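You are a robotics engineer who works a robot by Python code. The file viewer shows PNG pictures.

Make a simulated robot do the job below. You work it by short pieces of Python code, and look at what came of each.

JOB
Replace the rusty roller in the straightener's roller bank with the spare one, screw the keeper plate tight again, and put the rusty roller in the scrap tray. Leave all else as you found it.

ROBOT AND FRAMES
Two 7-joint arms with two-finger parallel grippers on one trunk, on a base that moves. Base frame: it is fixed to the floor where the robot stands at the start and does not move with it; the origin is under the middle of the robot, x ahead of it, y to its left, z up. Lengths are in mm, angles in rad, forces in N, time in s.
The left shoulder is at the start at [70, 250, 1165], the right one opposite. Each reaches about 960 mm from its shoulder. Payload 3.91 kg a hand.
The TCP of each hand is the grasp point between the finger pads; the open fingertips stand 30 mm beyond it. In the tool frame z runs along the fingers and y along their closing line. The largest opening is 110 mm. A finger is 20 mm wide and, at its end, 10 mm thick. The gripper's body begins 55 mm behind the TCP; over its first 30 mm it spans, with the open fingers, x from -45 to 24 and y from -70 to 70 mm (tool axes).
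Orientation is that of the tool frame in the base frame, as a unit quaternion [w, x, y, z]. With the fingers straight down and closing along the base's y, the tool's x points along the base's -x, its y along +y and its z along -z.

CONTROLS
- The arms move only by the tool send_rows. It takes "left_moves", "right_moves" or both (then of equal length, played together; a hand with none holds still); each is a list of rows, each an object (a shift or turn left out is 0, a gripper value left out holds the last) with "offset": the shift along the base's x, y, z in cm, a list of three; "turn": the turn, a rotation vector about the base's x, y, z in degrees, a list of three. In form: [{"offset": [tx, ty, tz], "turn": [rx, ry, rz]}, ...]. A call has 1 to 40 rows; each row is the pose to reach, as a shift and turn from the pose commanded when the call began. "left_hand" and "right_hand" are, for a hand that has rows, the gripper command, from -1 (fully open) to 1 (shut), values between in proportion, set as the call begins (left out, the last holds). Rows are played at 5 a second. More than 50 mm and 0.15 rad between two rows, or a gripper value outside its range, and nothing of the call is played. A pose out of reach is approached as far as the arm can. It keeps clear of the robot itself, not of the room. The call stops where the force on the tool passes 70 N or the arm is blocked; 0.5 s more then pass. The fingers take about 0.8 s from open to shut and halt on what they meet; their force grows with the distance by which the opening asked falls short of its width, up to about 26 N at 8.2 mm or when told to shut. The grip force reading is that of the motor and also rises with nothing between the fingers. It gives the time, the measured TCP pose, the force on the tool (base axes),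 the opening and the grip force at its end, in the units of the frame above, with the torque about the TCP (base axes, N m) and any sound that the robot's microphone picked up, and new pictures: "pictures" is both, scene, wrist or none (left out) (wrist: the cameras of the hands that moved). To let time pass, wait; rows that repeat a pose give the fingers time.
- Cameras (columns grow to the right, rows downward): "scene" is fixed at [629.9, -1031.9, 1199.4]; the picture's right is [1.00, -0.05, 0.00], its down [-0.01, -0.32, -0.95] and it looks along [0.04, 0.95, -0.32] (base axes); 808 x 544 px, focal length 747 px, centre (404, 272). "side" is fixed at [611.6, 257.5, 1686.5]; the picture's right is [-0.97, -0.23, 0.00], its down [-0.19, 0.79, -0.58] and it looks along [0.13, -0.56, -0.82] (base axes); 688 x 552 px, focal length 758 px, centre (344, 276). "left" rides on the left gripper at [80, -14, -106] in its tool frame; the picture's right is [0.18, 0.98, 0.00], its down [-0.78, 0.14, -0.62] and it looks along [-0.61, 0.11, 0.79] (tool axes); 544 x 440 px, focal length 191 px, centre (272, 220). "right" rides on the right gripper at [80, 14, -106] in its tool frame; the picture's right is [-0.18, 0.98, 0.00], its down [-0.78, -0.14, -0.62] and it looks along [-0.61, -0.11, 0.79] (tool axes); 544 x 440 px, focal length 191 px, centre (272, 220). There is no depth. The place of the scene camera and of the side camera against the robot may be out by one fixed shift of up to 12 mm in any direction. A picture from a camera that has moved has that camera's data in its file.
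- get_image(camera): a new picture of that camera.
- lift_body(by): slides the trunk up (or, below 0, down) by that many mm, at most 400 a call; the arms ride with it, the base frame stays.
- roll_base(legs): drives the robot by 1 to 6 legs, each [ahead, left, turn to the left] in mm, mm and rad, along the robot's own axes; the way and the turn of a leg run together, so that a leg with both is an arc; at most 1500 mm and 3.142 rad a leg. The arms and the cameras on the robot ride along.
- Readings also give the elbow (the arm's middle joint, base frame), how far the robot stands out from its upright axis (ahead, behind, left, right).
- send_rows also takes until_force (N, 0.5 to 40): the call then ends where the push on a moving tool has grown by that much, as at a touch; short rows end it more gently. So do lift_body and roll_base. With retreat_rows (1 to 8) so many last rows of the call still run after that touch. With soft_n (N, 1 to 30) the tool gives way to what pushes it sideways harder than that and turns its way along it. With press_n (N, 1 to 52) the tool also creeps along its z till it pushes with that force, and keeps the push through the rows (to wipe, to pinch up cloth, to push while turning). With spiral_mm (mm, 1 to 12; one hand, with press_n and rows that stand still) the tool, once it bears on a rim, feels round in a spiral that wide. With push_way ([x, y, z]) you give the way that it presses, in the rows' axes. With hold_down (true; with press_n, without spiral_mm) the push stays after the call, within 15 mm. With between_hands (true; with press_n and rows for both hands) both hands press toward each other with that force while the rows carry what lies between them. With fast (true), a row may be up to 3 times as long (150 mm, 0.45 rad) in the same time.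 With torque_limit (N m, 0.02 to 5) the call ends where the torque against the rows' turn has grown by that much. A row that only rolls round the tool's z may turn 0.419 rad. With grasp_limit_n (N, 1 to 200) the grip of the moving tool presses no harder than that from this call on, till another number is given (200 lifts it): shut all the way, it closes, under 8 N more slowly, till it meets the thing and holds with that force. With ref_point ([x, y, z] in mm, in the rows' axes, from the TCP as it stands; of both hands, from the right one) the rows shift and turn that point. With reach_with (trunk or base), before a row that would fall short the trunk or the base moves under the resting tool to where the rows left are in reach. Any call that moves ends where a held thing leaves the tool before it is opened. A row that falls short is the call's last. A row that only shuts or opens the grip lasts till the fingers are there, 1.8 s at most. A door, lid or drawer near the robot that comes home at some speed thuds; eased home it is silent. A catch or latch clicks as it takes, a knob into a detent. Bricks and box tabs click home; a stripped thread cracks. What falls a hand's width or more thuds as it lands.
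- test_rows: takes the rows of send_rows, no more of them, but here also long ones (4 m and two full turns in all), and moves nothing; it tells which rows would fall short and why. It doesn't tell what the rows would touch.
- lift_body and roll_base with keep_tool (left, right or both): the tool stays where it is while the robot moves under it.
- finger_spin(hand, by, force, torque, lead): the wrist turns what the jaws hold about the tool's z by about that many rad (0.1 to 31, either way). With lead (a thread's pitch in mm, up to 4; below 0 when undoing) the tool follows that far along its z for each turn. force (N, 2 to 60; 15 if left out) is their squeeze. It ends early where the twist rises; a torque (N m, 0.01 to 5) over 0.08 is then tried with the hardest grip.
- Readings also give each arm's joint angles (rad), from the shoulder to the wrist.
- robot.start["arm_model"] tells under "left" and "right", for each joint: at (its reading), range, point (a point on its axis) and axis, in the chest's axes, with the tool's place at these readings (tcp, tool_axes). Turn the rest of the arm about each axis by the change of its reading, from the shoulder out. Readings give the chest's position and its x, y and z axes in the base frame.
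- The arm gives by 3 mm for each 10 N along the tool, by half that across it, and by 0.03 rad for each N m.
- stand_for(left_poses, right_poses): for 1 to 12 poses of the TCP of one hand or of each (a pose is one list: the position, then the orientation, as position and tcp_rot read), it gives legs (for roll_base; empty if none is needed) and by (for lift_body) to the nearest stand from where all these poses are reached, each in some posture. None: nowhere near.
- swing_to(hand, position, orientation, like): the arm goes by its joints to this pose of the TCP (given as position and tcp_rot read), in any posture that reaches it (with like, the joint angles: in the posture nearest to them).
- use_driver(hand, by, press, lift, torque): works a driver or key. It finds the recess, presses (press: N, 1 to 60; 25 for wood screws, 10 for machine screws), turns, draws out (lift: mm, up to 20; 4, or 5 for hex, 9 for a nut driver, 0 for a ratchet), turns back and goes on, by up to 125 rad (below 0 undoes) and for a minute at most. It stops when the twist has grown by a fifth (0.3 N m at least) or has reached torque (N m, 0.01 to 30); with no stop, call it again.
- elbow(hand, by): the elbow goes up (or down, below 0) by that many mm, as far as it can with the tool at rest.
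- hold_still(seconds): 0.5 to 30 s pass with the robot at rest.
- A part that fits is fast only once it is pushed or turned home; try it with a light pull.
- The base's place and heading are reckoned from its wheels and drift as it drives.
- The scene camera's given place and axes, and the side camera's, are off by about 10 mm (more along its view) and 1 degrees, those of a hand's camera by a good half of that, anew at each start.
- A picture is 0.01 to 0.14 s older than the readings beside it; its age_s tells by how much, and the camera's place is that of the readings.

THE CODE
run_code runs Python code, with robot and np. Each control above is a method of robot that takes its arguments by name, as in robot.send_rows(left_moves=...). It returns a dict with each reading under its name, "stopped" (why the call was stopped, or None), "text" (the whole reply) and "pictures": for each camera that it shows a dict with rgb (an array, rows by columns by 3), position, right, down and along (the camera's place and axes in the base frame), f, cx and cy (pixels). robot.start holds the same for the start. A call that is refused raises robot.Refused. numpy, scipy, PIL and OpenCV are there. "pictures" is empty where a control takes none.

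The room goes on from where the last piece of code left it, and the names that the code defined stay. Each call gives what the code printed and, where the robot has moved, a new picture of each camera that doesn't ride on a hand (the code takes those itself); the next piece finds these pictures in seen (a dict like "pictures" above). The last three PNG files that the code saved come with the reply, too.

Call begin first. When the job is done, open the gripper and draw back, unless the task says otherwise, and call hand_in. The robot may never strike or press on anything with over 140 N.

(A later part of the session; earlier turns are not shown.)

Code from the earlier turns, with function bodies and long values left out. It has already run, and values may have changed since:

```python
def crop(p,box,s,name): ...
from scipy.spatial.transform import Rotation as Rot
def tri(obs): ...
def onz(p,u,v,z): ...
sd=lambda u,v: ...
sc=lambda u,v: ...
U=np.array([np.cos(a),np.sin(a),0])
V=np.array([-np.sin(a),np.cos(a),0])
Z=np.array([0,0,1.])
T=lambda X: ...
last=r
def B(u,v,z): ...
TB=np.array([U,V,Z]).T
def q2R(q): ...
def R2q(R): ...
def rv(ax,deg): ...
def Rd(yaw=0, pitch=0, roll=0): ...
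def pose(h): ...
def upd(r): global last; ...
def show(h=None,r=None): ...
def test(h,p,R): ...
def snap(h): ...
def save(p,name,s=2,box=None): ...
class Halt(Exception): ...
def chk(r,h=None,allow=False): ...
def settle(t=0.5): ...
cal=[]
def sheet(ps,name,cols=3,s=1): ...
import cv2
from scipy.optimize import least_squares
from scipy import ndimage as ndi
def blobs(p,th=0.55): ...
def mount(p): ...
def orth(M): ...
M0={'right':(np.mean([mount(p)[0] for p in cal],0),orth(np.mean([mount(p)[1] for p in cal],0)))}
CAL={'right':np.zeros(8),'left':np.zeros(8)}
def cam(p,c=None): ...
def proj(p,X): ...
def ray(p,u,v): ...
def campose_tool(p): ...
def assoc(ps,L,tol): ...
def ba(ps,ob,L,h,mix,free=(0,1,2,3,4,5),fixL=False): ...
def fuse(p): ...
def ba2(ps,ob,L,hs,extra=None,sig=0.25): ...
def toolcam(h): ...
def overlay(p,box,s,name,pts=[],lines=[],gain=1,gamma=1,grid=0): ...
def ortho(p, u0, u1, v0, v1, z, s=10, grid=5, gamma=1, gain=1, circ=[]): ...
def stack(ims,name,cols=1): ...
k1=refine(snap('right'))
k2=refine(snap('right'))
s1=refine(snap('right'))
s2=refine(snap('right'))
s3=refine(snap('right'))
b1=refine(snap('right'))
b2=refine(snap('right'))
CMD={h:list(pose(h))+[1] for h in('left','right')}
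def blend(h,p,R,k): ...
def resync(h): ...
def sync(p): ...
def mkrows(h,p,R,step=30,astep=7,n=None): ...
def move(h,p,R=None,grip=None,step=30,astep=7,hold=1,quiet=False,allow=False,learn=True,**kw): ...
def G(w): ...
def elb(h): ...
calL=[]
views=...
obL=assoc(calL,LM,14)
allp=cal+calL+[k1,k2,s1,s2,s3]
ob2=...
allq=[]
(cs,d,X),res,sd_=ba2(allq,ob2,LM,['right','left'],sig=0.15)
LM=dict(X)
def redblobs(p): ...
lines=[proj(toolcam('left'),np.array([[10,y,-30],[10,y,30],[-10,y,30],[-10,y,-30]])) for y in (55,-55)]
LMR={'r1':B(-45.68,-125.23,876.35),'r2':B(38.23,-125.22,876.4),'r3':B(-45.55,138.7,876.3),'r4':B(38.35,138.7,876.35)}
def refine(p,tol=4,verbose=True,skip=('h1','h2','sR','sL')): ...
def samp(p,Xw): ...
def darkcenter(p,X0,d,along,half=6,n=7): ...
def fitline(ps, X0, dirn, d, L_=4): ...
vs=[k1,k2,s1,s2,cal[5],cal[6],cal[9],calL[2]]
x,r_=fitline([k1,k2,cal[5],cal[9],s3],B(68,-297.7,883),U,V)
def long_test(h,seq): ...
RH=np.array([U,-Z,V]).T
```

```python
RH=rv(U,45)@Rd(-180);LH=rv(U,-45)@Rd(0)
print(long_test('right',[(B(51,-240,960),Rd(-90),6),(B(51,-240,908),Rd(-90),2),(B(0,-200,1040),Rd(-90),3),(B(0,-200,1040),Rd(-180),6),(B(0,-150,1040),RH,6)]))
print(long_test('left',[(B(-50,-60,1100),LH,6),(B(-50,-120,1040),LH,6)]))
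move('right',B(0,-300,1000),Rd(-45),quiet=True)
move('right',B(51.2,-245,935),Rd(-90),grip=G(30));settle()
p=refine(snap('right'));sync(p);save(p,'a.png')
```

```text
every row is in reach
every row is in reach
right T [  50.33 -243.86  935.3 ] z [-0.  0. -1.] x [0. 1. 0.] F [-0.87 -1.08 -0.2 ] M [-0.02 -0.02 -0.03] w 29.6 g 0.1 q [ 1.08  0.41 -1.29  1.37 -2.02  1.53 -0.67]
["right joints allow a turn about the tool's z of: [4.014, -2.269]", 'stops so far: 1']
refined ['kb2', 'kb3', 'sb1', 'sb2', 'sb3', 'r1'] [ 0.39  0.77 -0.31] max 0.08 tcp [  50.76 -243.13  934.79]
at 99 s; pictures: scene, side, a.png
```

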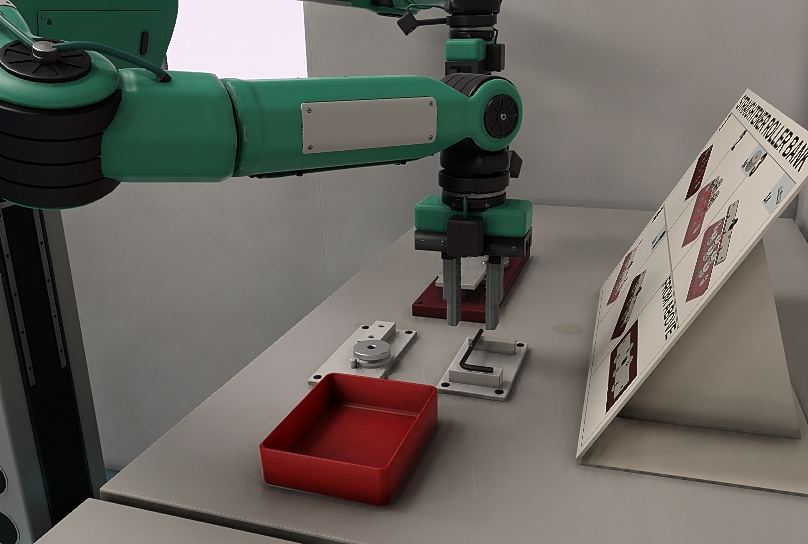

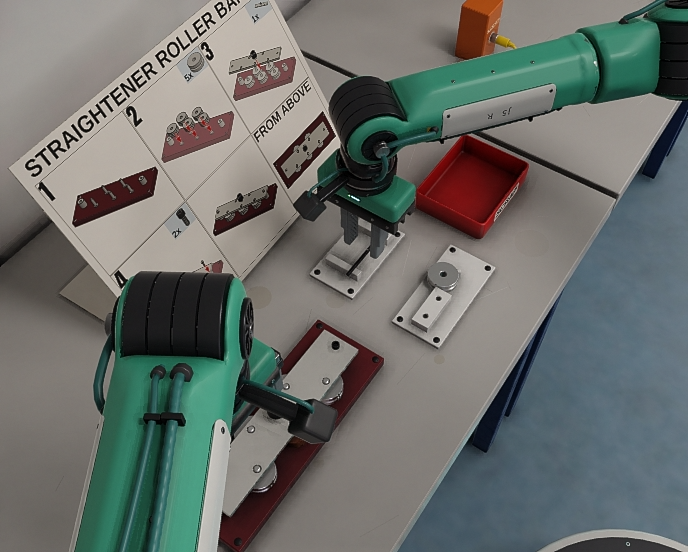

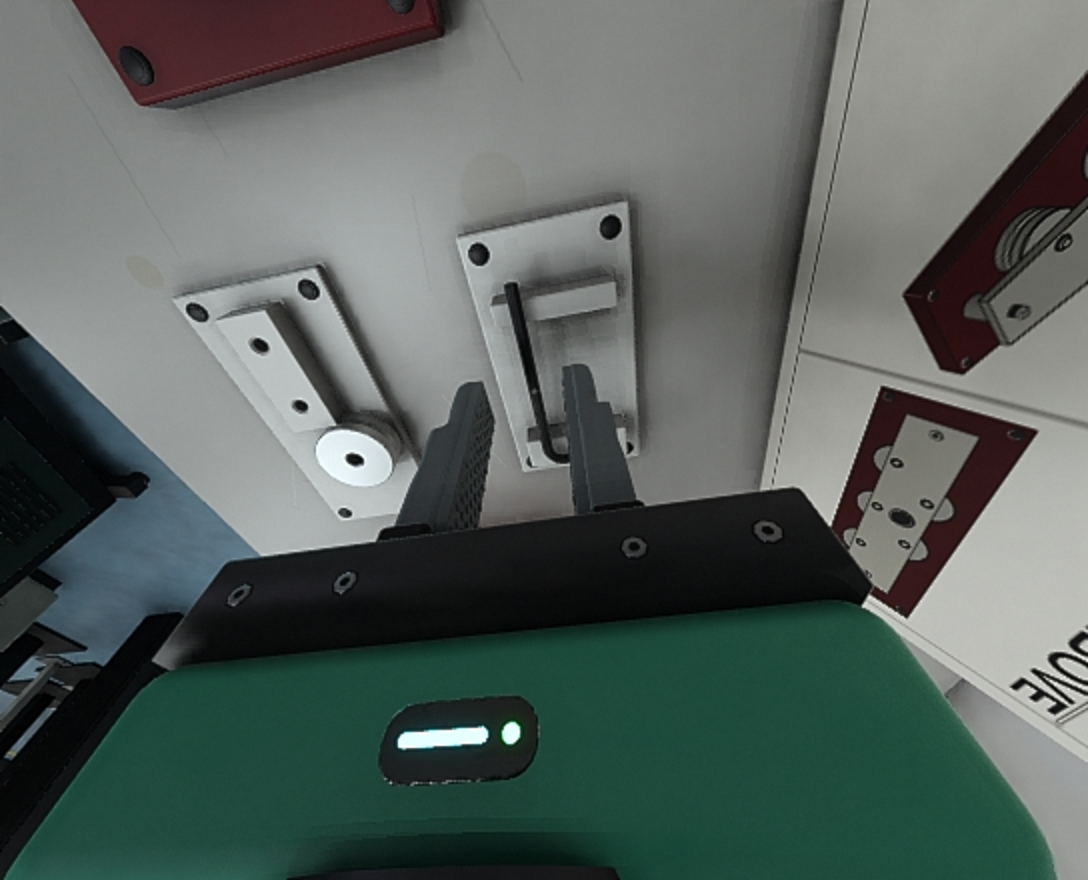

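```python
def look(h,do_sync=True,verbose=True,**kw):
    settle();p=refine(snap(h),verbose=verbose,**kw)
    if do_sync and p['nl']>=2:sync(p)
    return p
move('right',B(51.2,-242,905.7),Rd(-90),grip=G(20),step=10,until_force=8)
p=look('right')
move('right',B(51.2,-242,905.7),Rd(-90),quiet=True,learn=False)
p=look('right')
move('right',None,grip=1,hold=5,learn=False)
pk=look('right',do_sync=False)
move('right',B(51.2,-242,940),step=8,learn=False)
p2=look('right')
stack([overlay(q,(180,90,360,260),5,None) for q in (pk,p2)],'a.png',2)
```

```text
right T [  51.97 -241.41  905.6 ] z [-0.  0. -1.] x [-0.  1.  0.] F [-0.09 -0.04 -0.3 ] M [-0.01 -0.    0.  ] w 19.6 g 0.0 q [ 1.05  0.39 -1.31  1.32 -2.04  1.49 -0.69]
["right joints allow a turn about the tool's z of: [4.014, -2.269]", 'stops so far: 1']
refined ['kb2', 'kb3', 'sb2', 'sb3', 'r1'] [ 0.22 -0.78  0.25] max 0.04 tcp [  52.12 -242.51  905.99]
refined ['kb2', 'kb3', 'sb2', 'sb3'] [-0.73  0.46  0.68] max 0.06 tcp [  51.22 -242.36  906.03]
right T [  50.91 -242.57  905.2 ] z [ 0.   -0.01 -1.  ] x [-0.    1.   -0.01] F [-0.5  -0.09  0.2 ] M [-0.02 -0.02  0.01] w 4.9 g 26.1 q [ 1.05  0.39 -1.32  1.32 -2.05  1.49 -0.68]
["right joints allow a turn about the tool's z of: [4.014, -2.269]", 'stops so far: 1']
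refined ['kb2', 'kb3', 'sb2', 'sb3'] [0.1  0.27 0.78] max 0.06 tcp [  50.97 -243.08  905.95]
right T [  52.32 -242.35  939.  ] z [ 0.   -0.01 -1.  ] x [-0.    1.   -0.01] F [0.09 0.89 0.  ] M [ 0.   -0.01  0.  ] w 4.9 g 26.2 q [ 1.09  0.41 -1.3   1.37 -2.02  1.54 -0.66]
["right joints allow a turn about the tool's z of: [4.014, -2.269]", 'stops so far: 1']
refined ['kb2', 'kb3', 'sb1', 'sb2', 'sb3', 'sb4', 'r1'] [ 0.09 -0.08 -0.03] max 0.1 tcp [  51.8  -242.66  939.55]
at 107 s; pictures: scene, side, a.png
```

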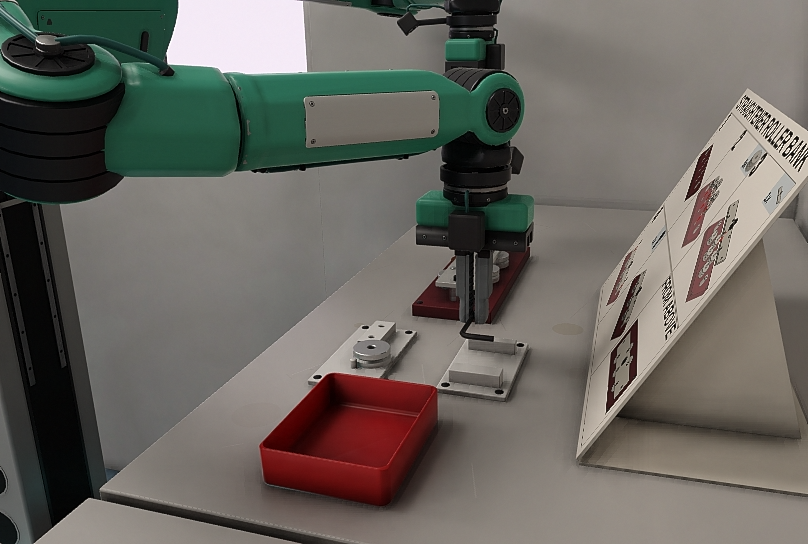

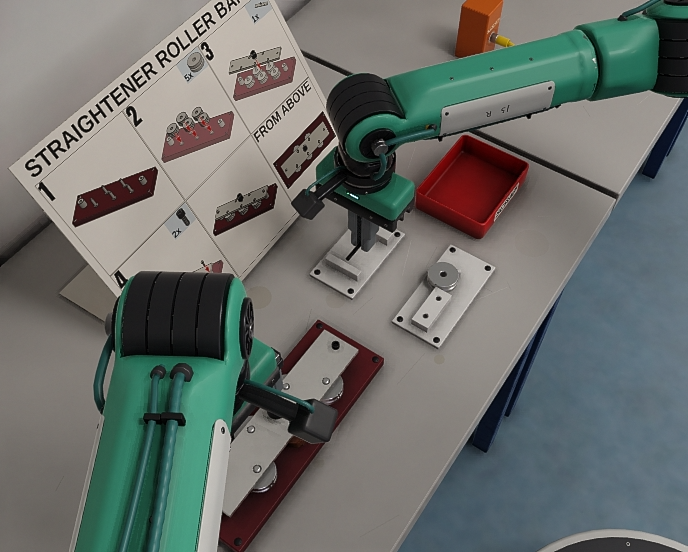

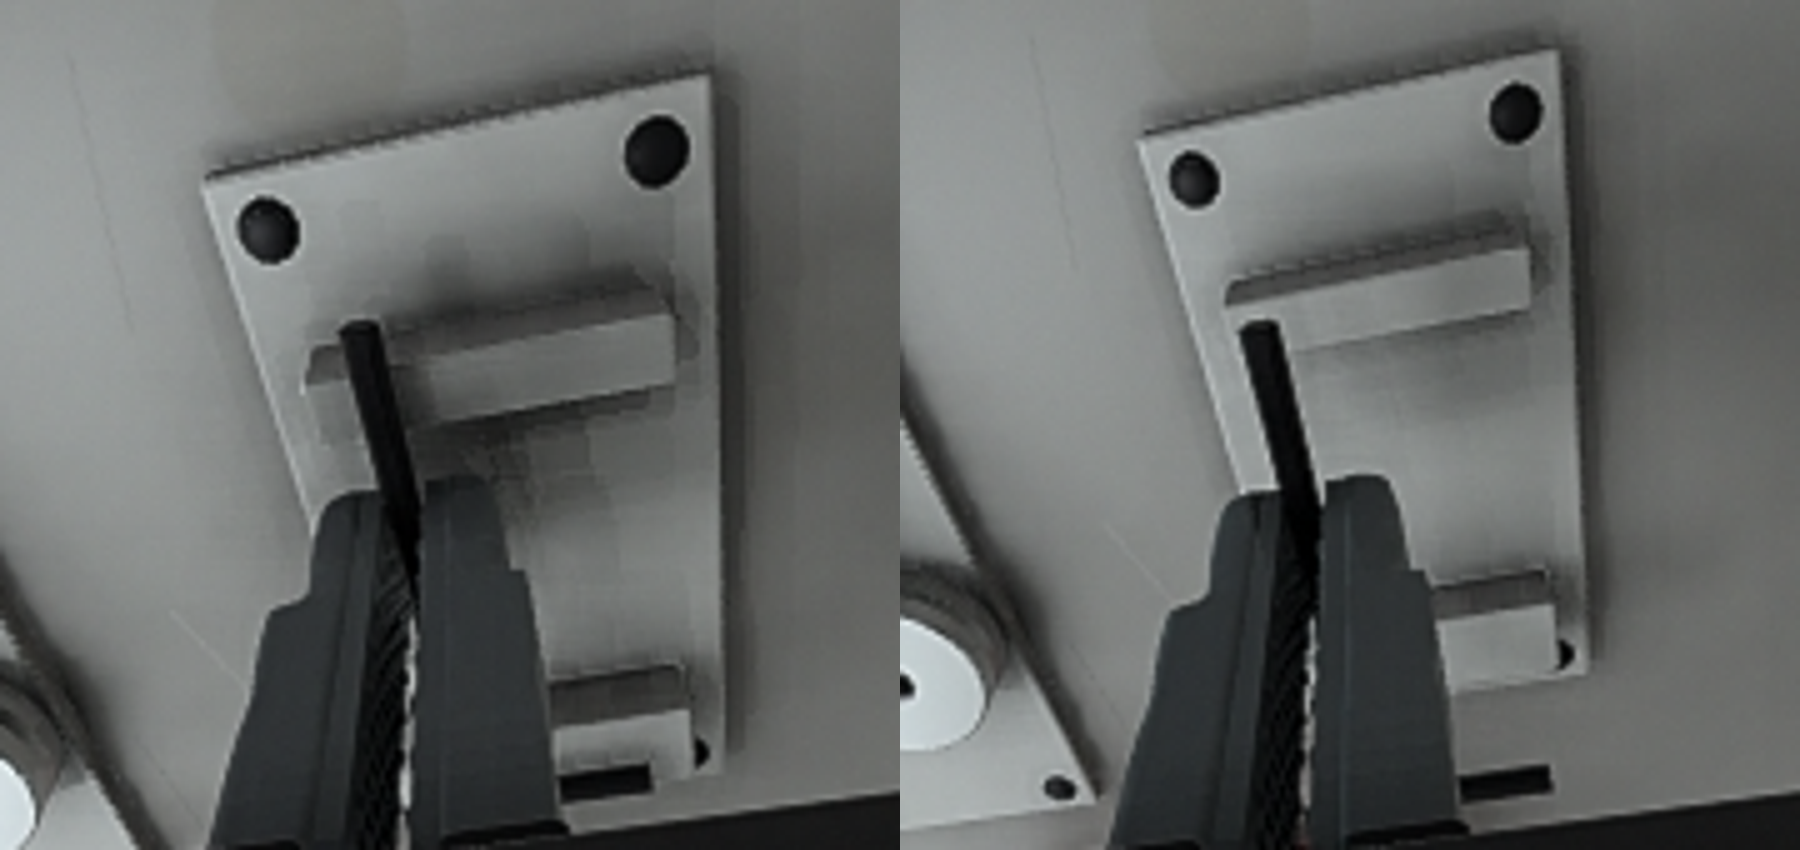

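```python
Kw=B(51.2,-297.75,882.7)
Kr=pk['tR'].T@(Kw-pk['tp']);ar=pk['tR'].T@V;br=pk['tR'].T@U
print(Kr,ar,br)
def keyline(K,a,b,rb=9):
    t=np.linspace(0,np.pi/2,6)
    return np.array([K+a*92]+[K+a*rb*(1-np.sin(x))+b*rb*(1-np.cos(x)) for x in t]+[K+b*34])
move('right',B(20,-230,1030),Rd(-90),quiet=True)
move('right',B(0,-200,1040),Rd(-180),quiet=True)
KH=B(-40,-110,1020)
move('right',KH-RH@Kr,RH)
KL=np.array([6,0,12.])
move('left',KH-LH@(KL+[0,0,90]),LH,grip=G(36),quiet=True)
move('left',KH-LH@(KL+[0,0,45]),LH,step=15,until_force=6)
pl=look('left');pr=look('right')
def keyw(p): return p['tp']+p['tR']@Kr,p['tR']@ar,p['tR']@br
stack([overlay(q,(170,100,370,270),5,None,lines=[proj(cam(q),keyline(*keyw(pr)))],gamma=.7) for q in (pl,pr)],'a.png',2)
```

```text
[-54.53   0.16  23.58] [ 1.    0.   -0.01] [-0.  1.  0.]
right T [  13.85 -127.61 1035.8 ] z [-0.    0.71 -0.71] x [ 1. -0. -0.] F [-0.2   0.24 -0.3 ] M [ 0.03 -0.04 -0.02] w 4.9 g 25.7 q [ 0.85  0.4  -0.89  1.58 -1.74  1.25  0.84]
["right joints allow a turn about the tool's z of: [2.443, -3.84]", 'stops so far: 1']
left T [ -35.13  -70.04 1060.5 ] z [ 0.   -0.71 -0.71] x [-1.  0. -0.] F [-0.82 -0.1   0.1 ] M [ 0.03 -0.01  0.02] w 36.4 g 0.0 q [ 1.08  0.72 -1.25  1.81  1.67 -0.98  0.89]
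["left joints allow a turn about the tool's z of: [3.84, -2.094]", 'stops so far: 1']
refined ['kb1', 'kb2', 'kb3', 'sb1', 'sb2', 'sb3', 'sb4', 'r1'] [ 0.12 -0.02 -0.26] max 0.18 tcp [ -34.75  -70.41 1060.12]
refined ['kb2', 'kb3', 'sb2', 'sb3', 'r1', 'r2'] [ 0.27 -0.25  0.03] max 0.08 tcp [  13.57 -127.65 1036.38]
at 120 s; pictures: scene, side, a.png
```

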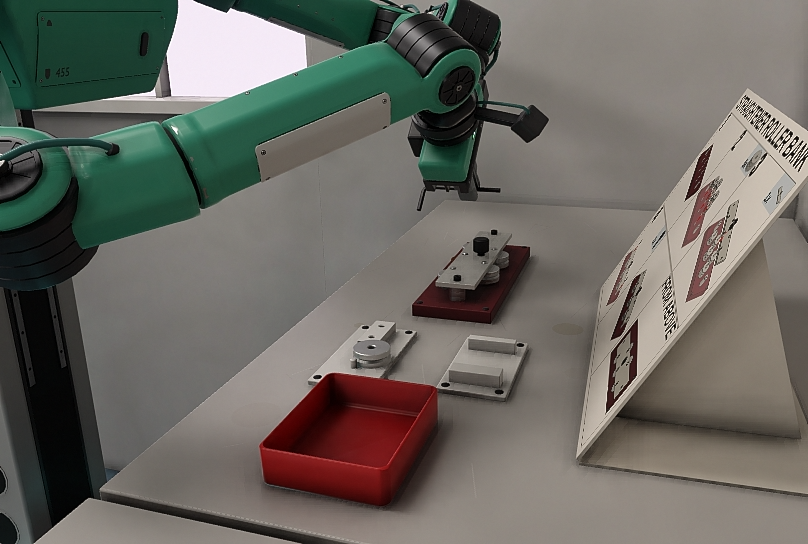

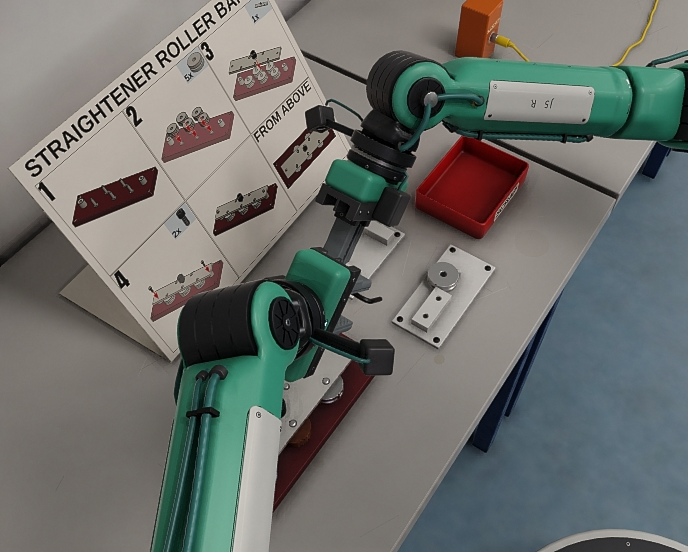

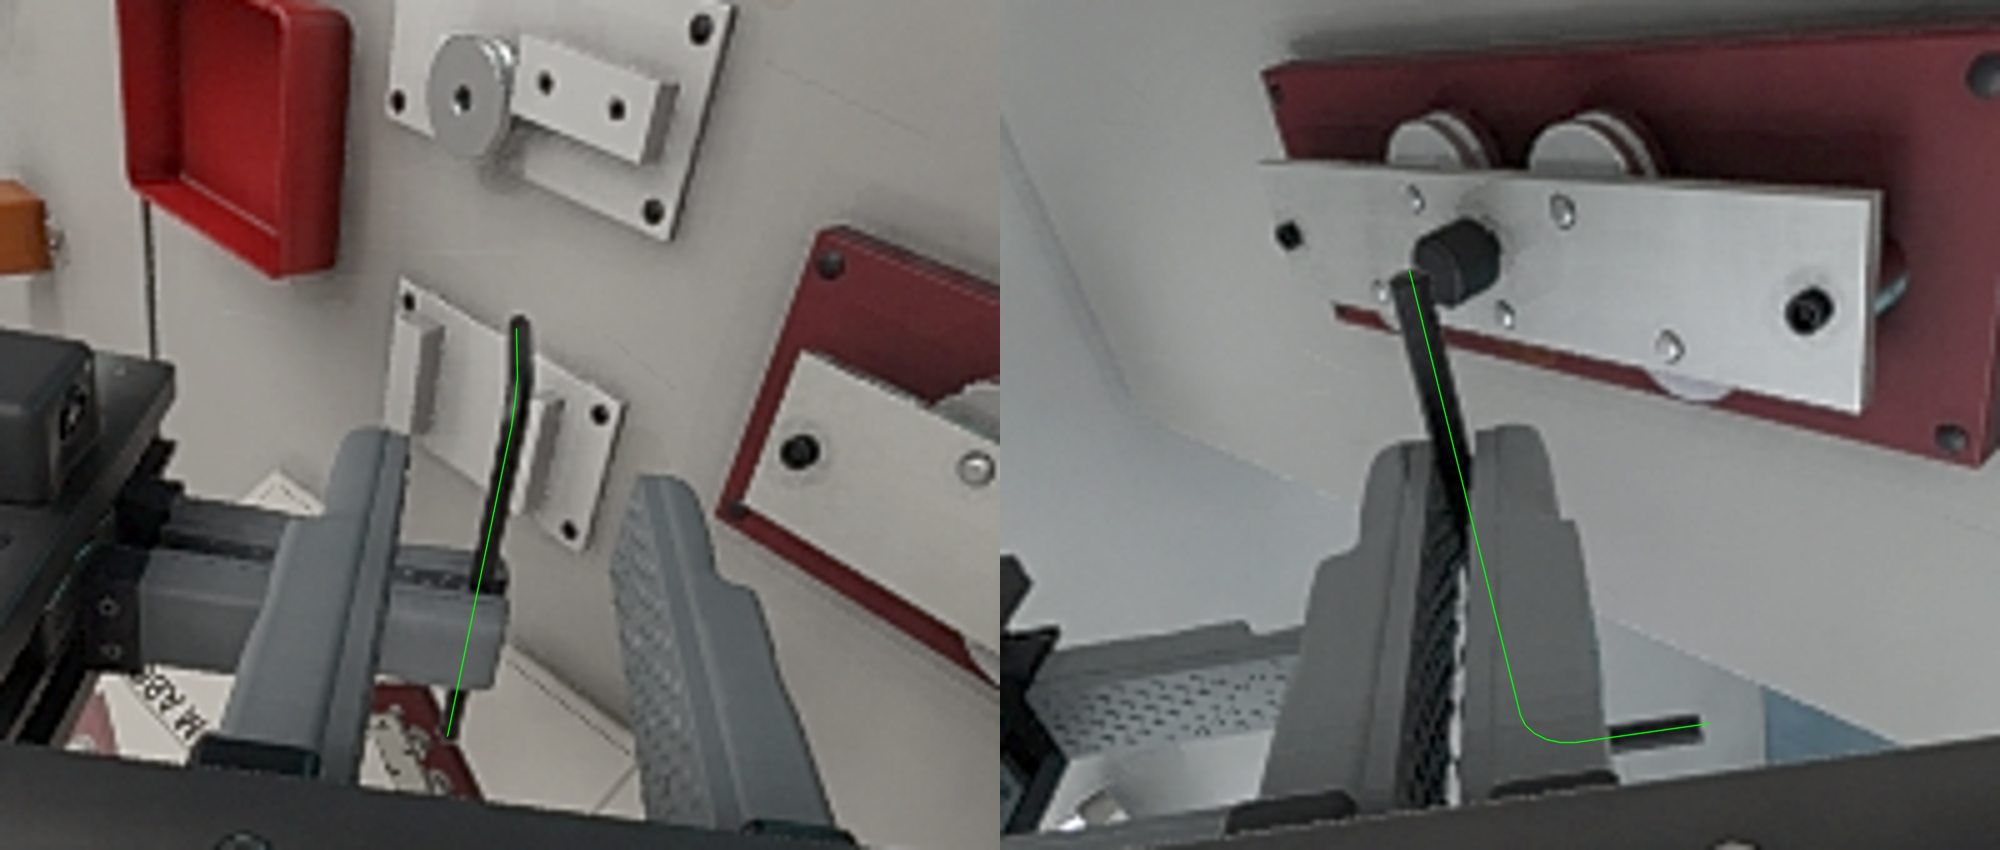

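```python
K,a_,b_=keyw(pr)
LH2=orth(np.array([-a_,np.cross(b_,-a_),b_]).T)
move('left',K-LH2@KL,LH2,step=8,until_force=5)
pl=look('left');pr=look('right')
K,a_,b_=keyw(pr);print('K in left',pl['tR'].T@(K-pl['tp']),pl['tR'].T@a_,pl['tR'].T@b_)
move('left',K-LH2@KL,LH2,quiet=True,learn=False)
move('left',None,grip=1,hold=6,learn=False);show('right')
pl=look('left',do_sync=False);pr=look('right',do_sync=False)
K,a_,b_=keyw(pr);print('K in left',pl['tR'].T@(K-pl['tp']),pl['tR'].T@a_,pl['tR'].T@b_)
stack([overlay(q,(170,100,370,270),5,None,lines=[proj(cam(q),keyline(*keyw(pr)))],gamma=.7) for q in (pl,pr)],'a.png',2)
```

```text
left T [ -35.02 -100.2  1027.6 ] z [-0.   -0.71 -0.7 ] x [-1.    0.    0.01] F [ 0.53 -0.55 -0.2 ] M [-0.01  0.03 -0.02] w 36.4 g 0.0 q [ 1.07  0.65 -1.3   1.76  1.63 -0.93  0.9 ]
["left joints allow a turn about the tool's z of: [3.84, -2.094]", 'stops so far: 1']
refined ['kb1', 'kb2', 'kb3', 'sb1', 'sb2', 'sb3', 'sb4', 'r1'] [0.17 0.3  0.18] max 0.13 tcp [ -34.42 -100.83 1027.82]
refined ['kb2', 'kb3', 'sb2', 'sb3', 'r1', 'r2'] [ 0.25 -0.25  0.03] max 0.07 tcp [  13.59 -127.74 1036.38]
K in left [ 6.48 -1.49 13.01] [-1.   -0.01 -0.  ] [-0.  0.  1.]
left T [ -34.56 -102.49 1027.3 ] z [-0.01 -0.7  -0.71] x [-1.    0.01  0.  ] F [ 0.17 -1.01 -0.1 ] M [-0.03  0.01  0.02] w 4.2 g 26.3 q [ 1.07  0.64 -1.31  1.76  1.63 -0.94  0.9 ]
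["left joints allow a turn about the tool's z of: [3.84, -2.094]", 'stops so far: 1']
right T [  14.18 -127.06 1036.9 ] z [ 0.    0.71 -0.71] x [ 1. -0. -0.] F [ 1.01  0.17 -0.5 ] M [ 0.06  0.02 -0.02] w 4.9 g 26.1 q [ 0.85  0.4  -0.89  1.58 -1.74  1.25  0.85]
["left joints allow a turn about the tool's z of: [3.84, -2.094]", 'stops so far: 1']
refined ['kb1', 'sb1', 'sb2', 'sb3', 'sb4', 'r1'] [ 0.25 -0.3   0.08] max 0.16 tcp [ -34.5  -103.49 1028.23]
refined ['kb2', 'kb3', 'sb2', 'sb3', 'r1', 'r2'] [ 0.14 -0.17  0.01] max 0.08 tcp [  13.49 -127.76 1036.55]
K in left [ 6.42  0.45 11.31] [-1.  0. -0.] [-0.   -0.01  1.  ]
at 127 s; pictures: scene, side, a.png
```

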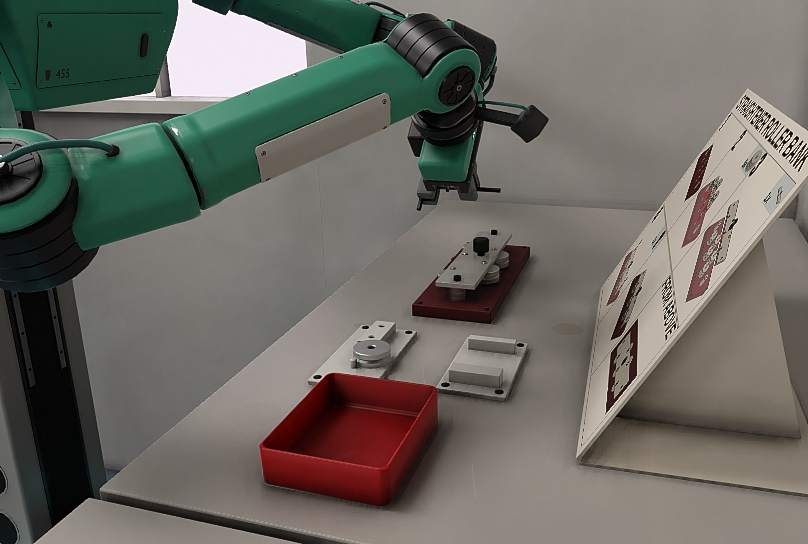

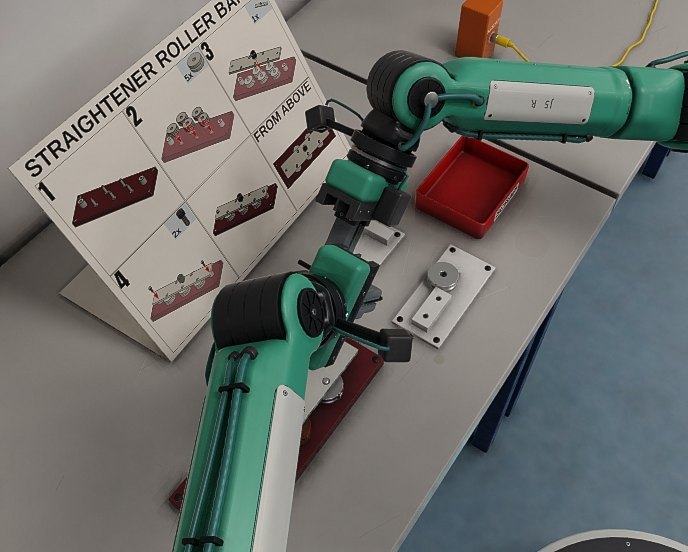

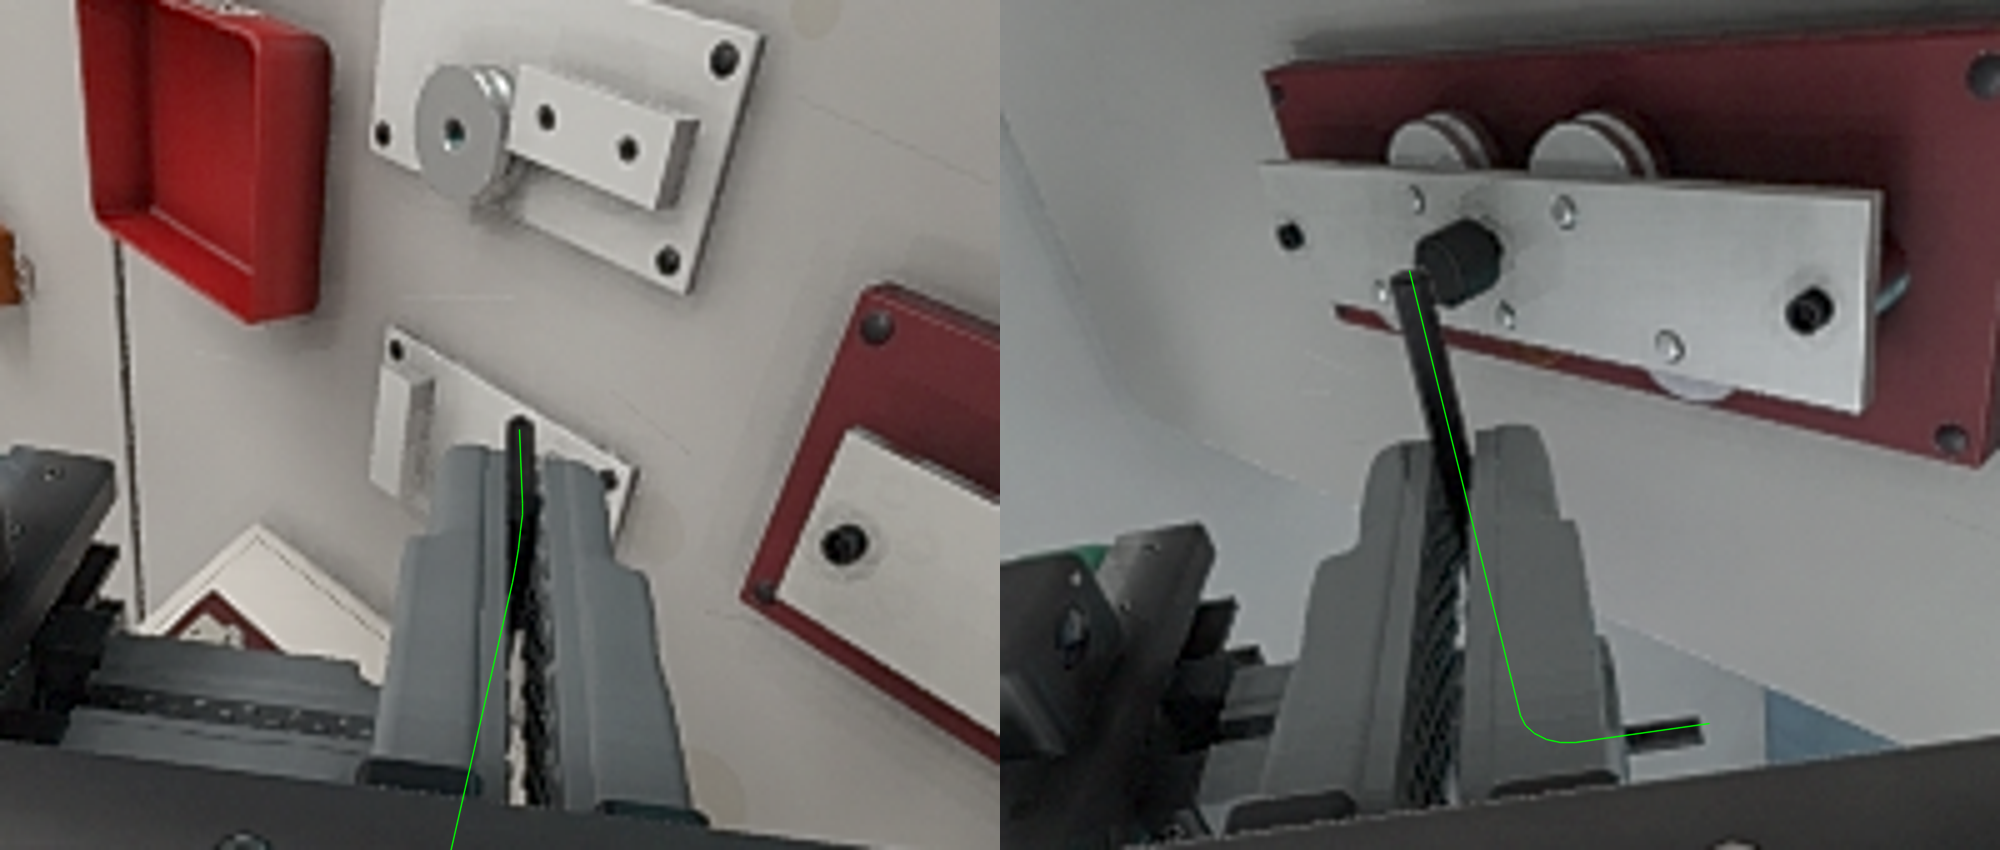

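```python
hand_rel=(pr['tR'].T@(pl['tp']-pr['tp']),pr['tR'].T@pl['tR'])
move('right',None,grip=G(30),hold=3,learn=False,quiet=True)
move('right',CMD['right'][0]-RH[:,2]*70,step=15,quiet=True)
move('right',B(0,-330,1050),Rd(-180),quiet=True)
move('right',B(0,-330,1050),Rd(-90),quiet=True)
Kl=np.array([6.4,0,11.5]);tipL=Kl+[0,0,33.5]
SR=B(-3.6,-101.25,906.7);SL=B(-3.55,114.85,906.7)
move('left',SR+Z*60-Rd()@tipL,Rd(),quiet=True)
move('left',SR+Z*12-Rd()@tipL,Rd(),step=15)
print(test('right',B(0,-230,950),Rd(90-360)))
pl=look('left')
overlay(pl,(230,140,320,220),10,'a.png',lines=[proj(cam(pl),keyline(pl['tp']+pl['tR']@Kl,-pl['tR'][:,0],pl['tR'][:,2]))],gamma=.6)
```

```text
left T [   2.49 -102.2   962.4 ] z [-0.01  0.01 -1.  ] x [-1.    0.    0.01] F [ 0.57 -0.64  0.3 ] M [ 0.   -0.01  0.  ] w 4.2 g 26.2 q [ 1.31  0.33 -1.62  1.49  1.33 -1.43  1.18]
["left joints allow a turn about the tool's z of: [4.189, -1.92]", 'stops so far: 1']
every row is in reach
refined ['kb1', 'kb2', 'kb3', 'sb2', 'sb3', 'r1', 'r2'] [0.51 0.33 0.24] max 0.13 tcp [   2.84 -102.66  963.15]
at 140 s; pictures: scene, side, a.png
```

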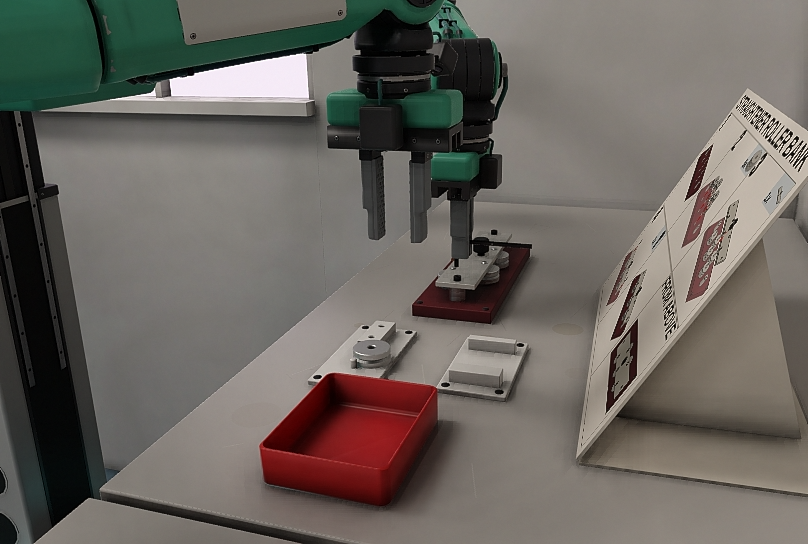

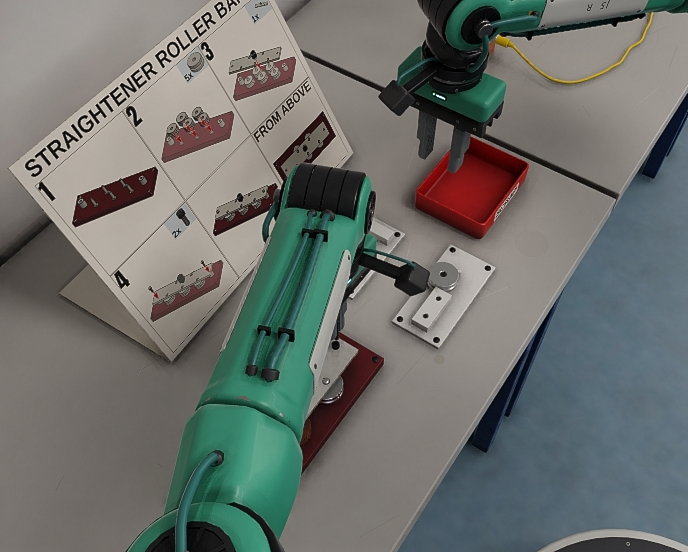

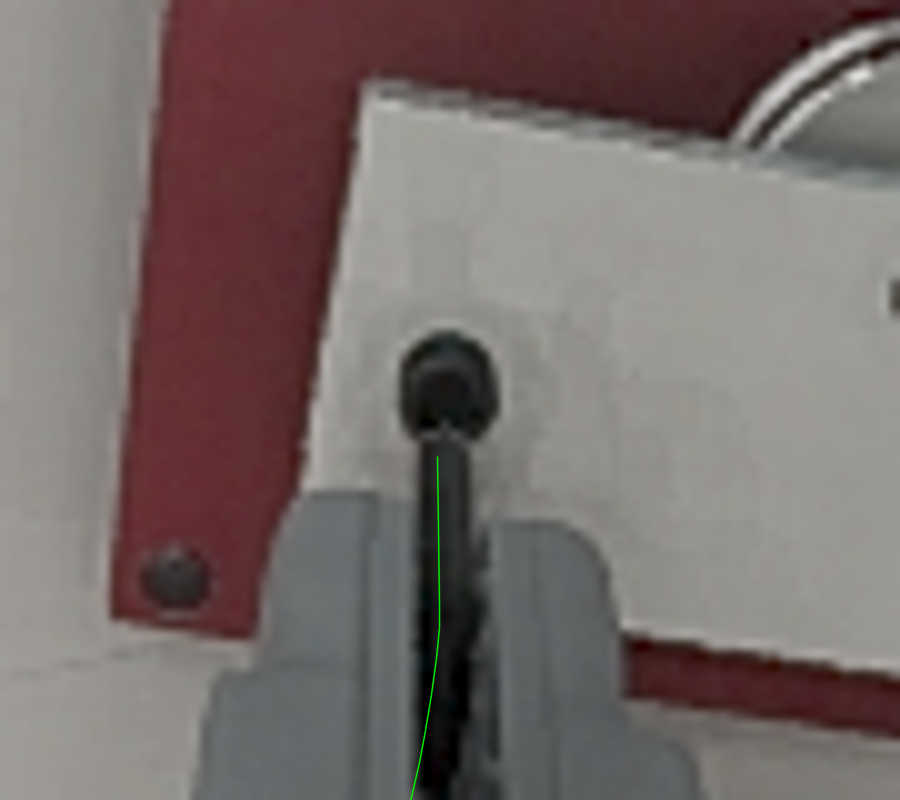

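```python
tipL=np.array([6.4,0.5,45.0]);Kl=np.array([6.4,0.5,11.5])
def tipw(p): return p['tp']+p['tR']@tipL
move('left',SR+Z*4-Rd()@tipL,Rd(),step=5,until_force=3)
move('right',B(30,-300,1000),Rd(0),grip=1,quiet=True)
move('right',B(55,-225,935),Rd(0,0,35),step=20,until_force=5)
pl=look('left');pr=look('right')
print('tip-screw',TB.T@(tipw(pl)-SR))
def circ(c,r,n=24): 
    t=np.linspace(0,2*np.pi,n+1);return c+r*(np.cos(t)[:,None]*U+np.sin(t)[:,None]*V)
def keyviews(pl,ps,Sx,name='a.png',half=25,s=16):
    ims=[]
    for q in ps:
        c=cam(q);x,y=proj(c,Sx).astype(int)
        x=int(np.clip(x,half,544-half));y=int(np.clip(y+8,half,440-half))
        ims.append(overlay(q,(x-half,y-half,x+half,y+half),s,None,lines=[proj(c,keyline(pl['tp']+pl['tR']@Kl,-pl['tR'][:,0],pl['tR'][:,2])),proj(c,circ(Sx,5)),proj(c,circ(Sx-6*Z,5))],gamma=.6))
    stack(ims,name,len(ps))
keyviews(pl,[pl,pr],SR);save(pr,'b.png')
```

```text
left T [   2.46 -101.56  956.2 ] z [ 0.01  0.   -1.  ] x [-1.   -0.   -0.01] F [ 0.37  0.14 -0.1 ] M [-0.01 -0.01  0.01] w 4.2 g 25.4 q [ 1.31  0.33 -1.64  1.49  1.32 -1.4   1.19]
["left joints allow a turn about the tool's z of: [4.189, -1.92]", 'stops so far: 1']
right T [  54.13 -226.12  935.6 ] z [-0.01  0.57 -0.82] x [-1.   -0.01  0.  ] F [-0.78  0.35  0.6 ] M [0.01 0.03 0.01] w 0.0 g 20.2 q [ 0.98  0.54 -1.21  1.37 -1.58  1.11 -2.53]
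["right joints allow a turn about the tool's z of: [5.411, -0.349]", 'stops so far: 1']
refined ['kb1', 'kb2', 'kb3', 'sb2', 'sb3', 'r1', 'r2'] [ 0.03 -0.47  0.34] max 0.11 tcp [   2.9  -101.48  955.67]
refined ['kb1', 'kb3', 'sb3', 'r1', 'r2'] [-0.43  1.13 -0.24] max 0.09 tcp [  53.54 -224.73  935.03]
tip-screw [0.4  0.26 3.92]
at 149 s; pictures: scene, side, a.png, b.png
```

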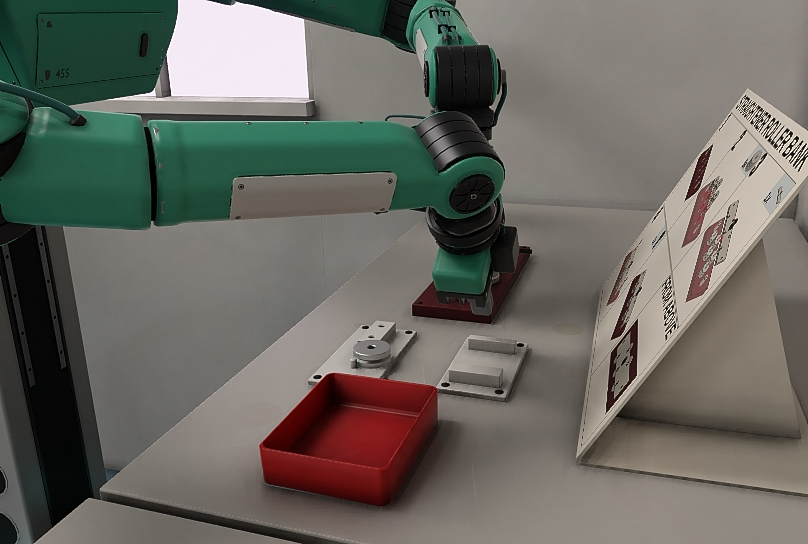

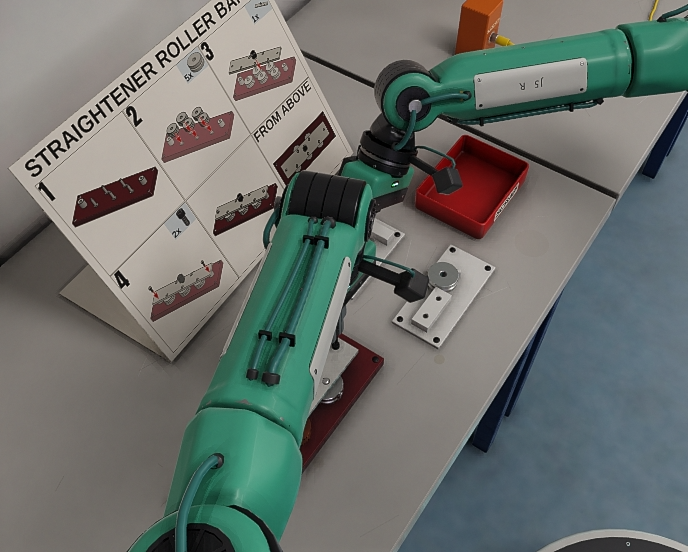

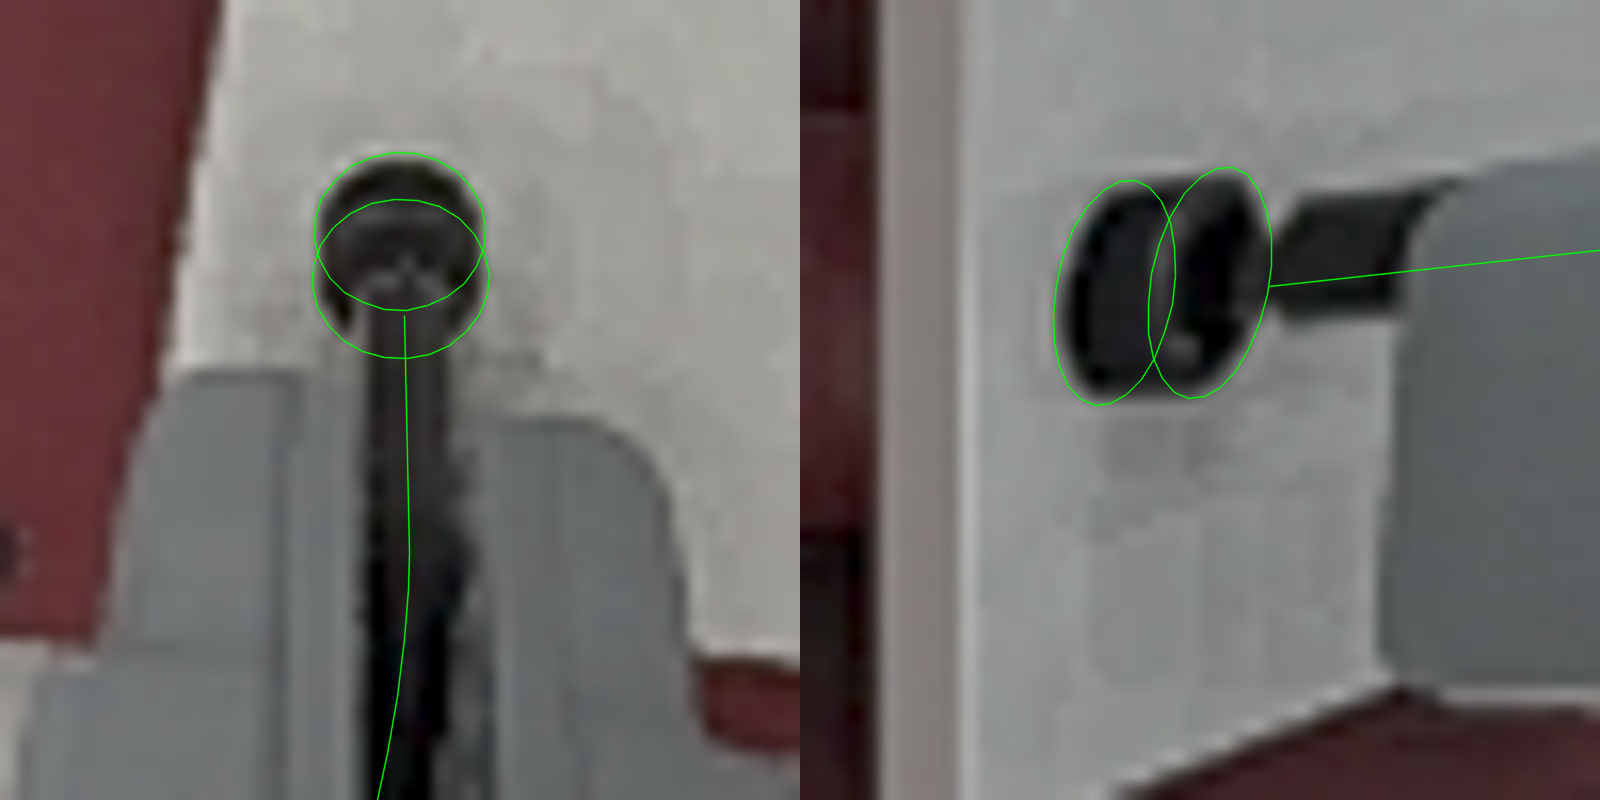

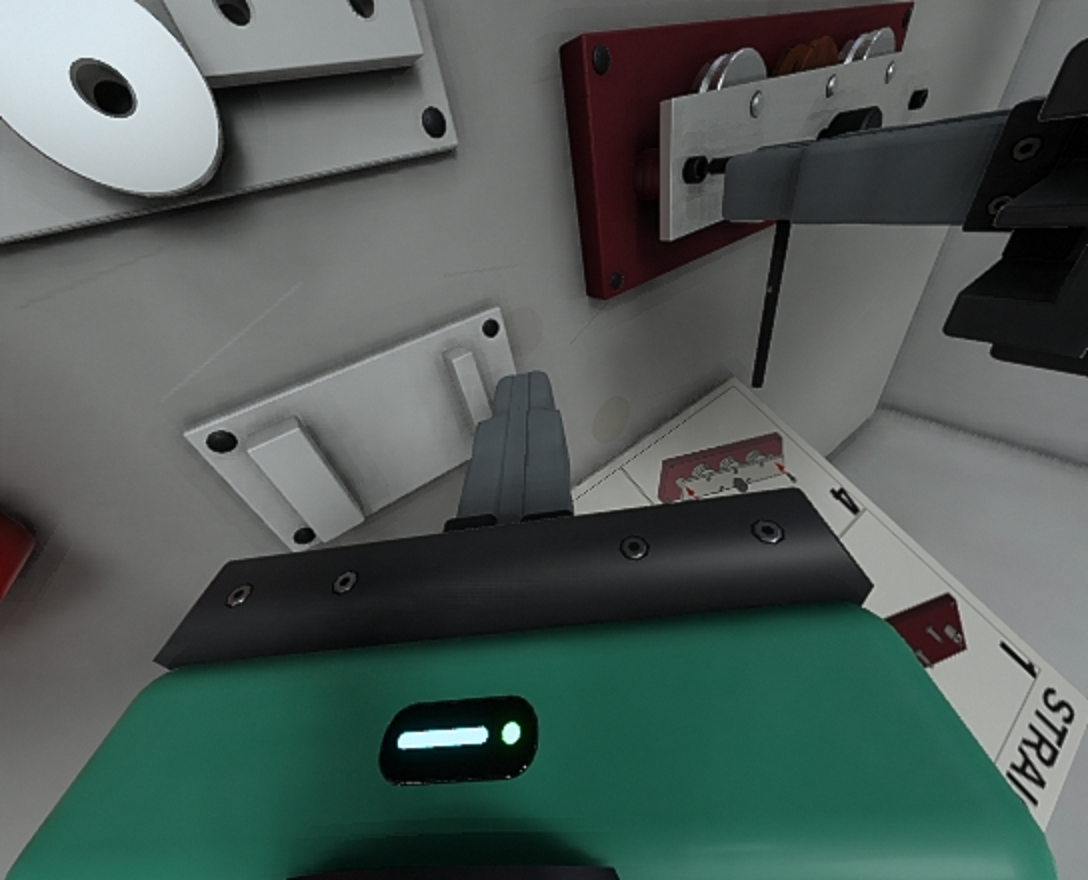

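```python
def planeview(q,ref,x0,x1,z0,z1,y=0.5,s=10,gamma=.7):
    # view of the plane y=const of tool frame of ref; right=+x, down=+z
    xs=x0+(np.arange(int((x1-x0)*s))+.5)/s;zs=z0+(np.arange(int((z1-z0)*s))+.5)/s
    Xt=np.stack(np.broadcast_arrays(xs[None,:],y,zs[:,None]),-1)
    m=proj(cam(q),ref['tp']+Xt@ref['tR'].T).astype(np.float32)-.5
    a=cv2.remap(q['rgb'],m[...,0],m[...,1],cv2.INTER_CUBIC);a=np.ascontiguousarray((255*(a/255)**gamma).astype(np.uint8))
    for x in np.arange(np.ceil(x0/5)*5,x1,5):
        cv2.putText(a,'%d'%x,(int((x-x0)*s)-10,12),0,.35,(255,255,0),1)
        for z in np.arange(np.ceil(z0/5)*5,z1,5):cv2.circle(a,(int((x-x0)*s),int((z-z0)*s)),1,(0,255,0),-1)
    for z in np.arange(np.ceil(z0/5)*5,z1,5):cv2.putText(a,'%d'%z,(2,int((z-z0)*s)+4),0,.35,(255,255,0),1)
    return a
stack([planeview(pr,pl,-95,25,0,62,s=12)],'a.png')
print(pl['tR'].T@(SR-pl['tp']))
```

```text
[ 6.82  0.24 48.92]
at 149 s; pictures: a.png
```

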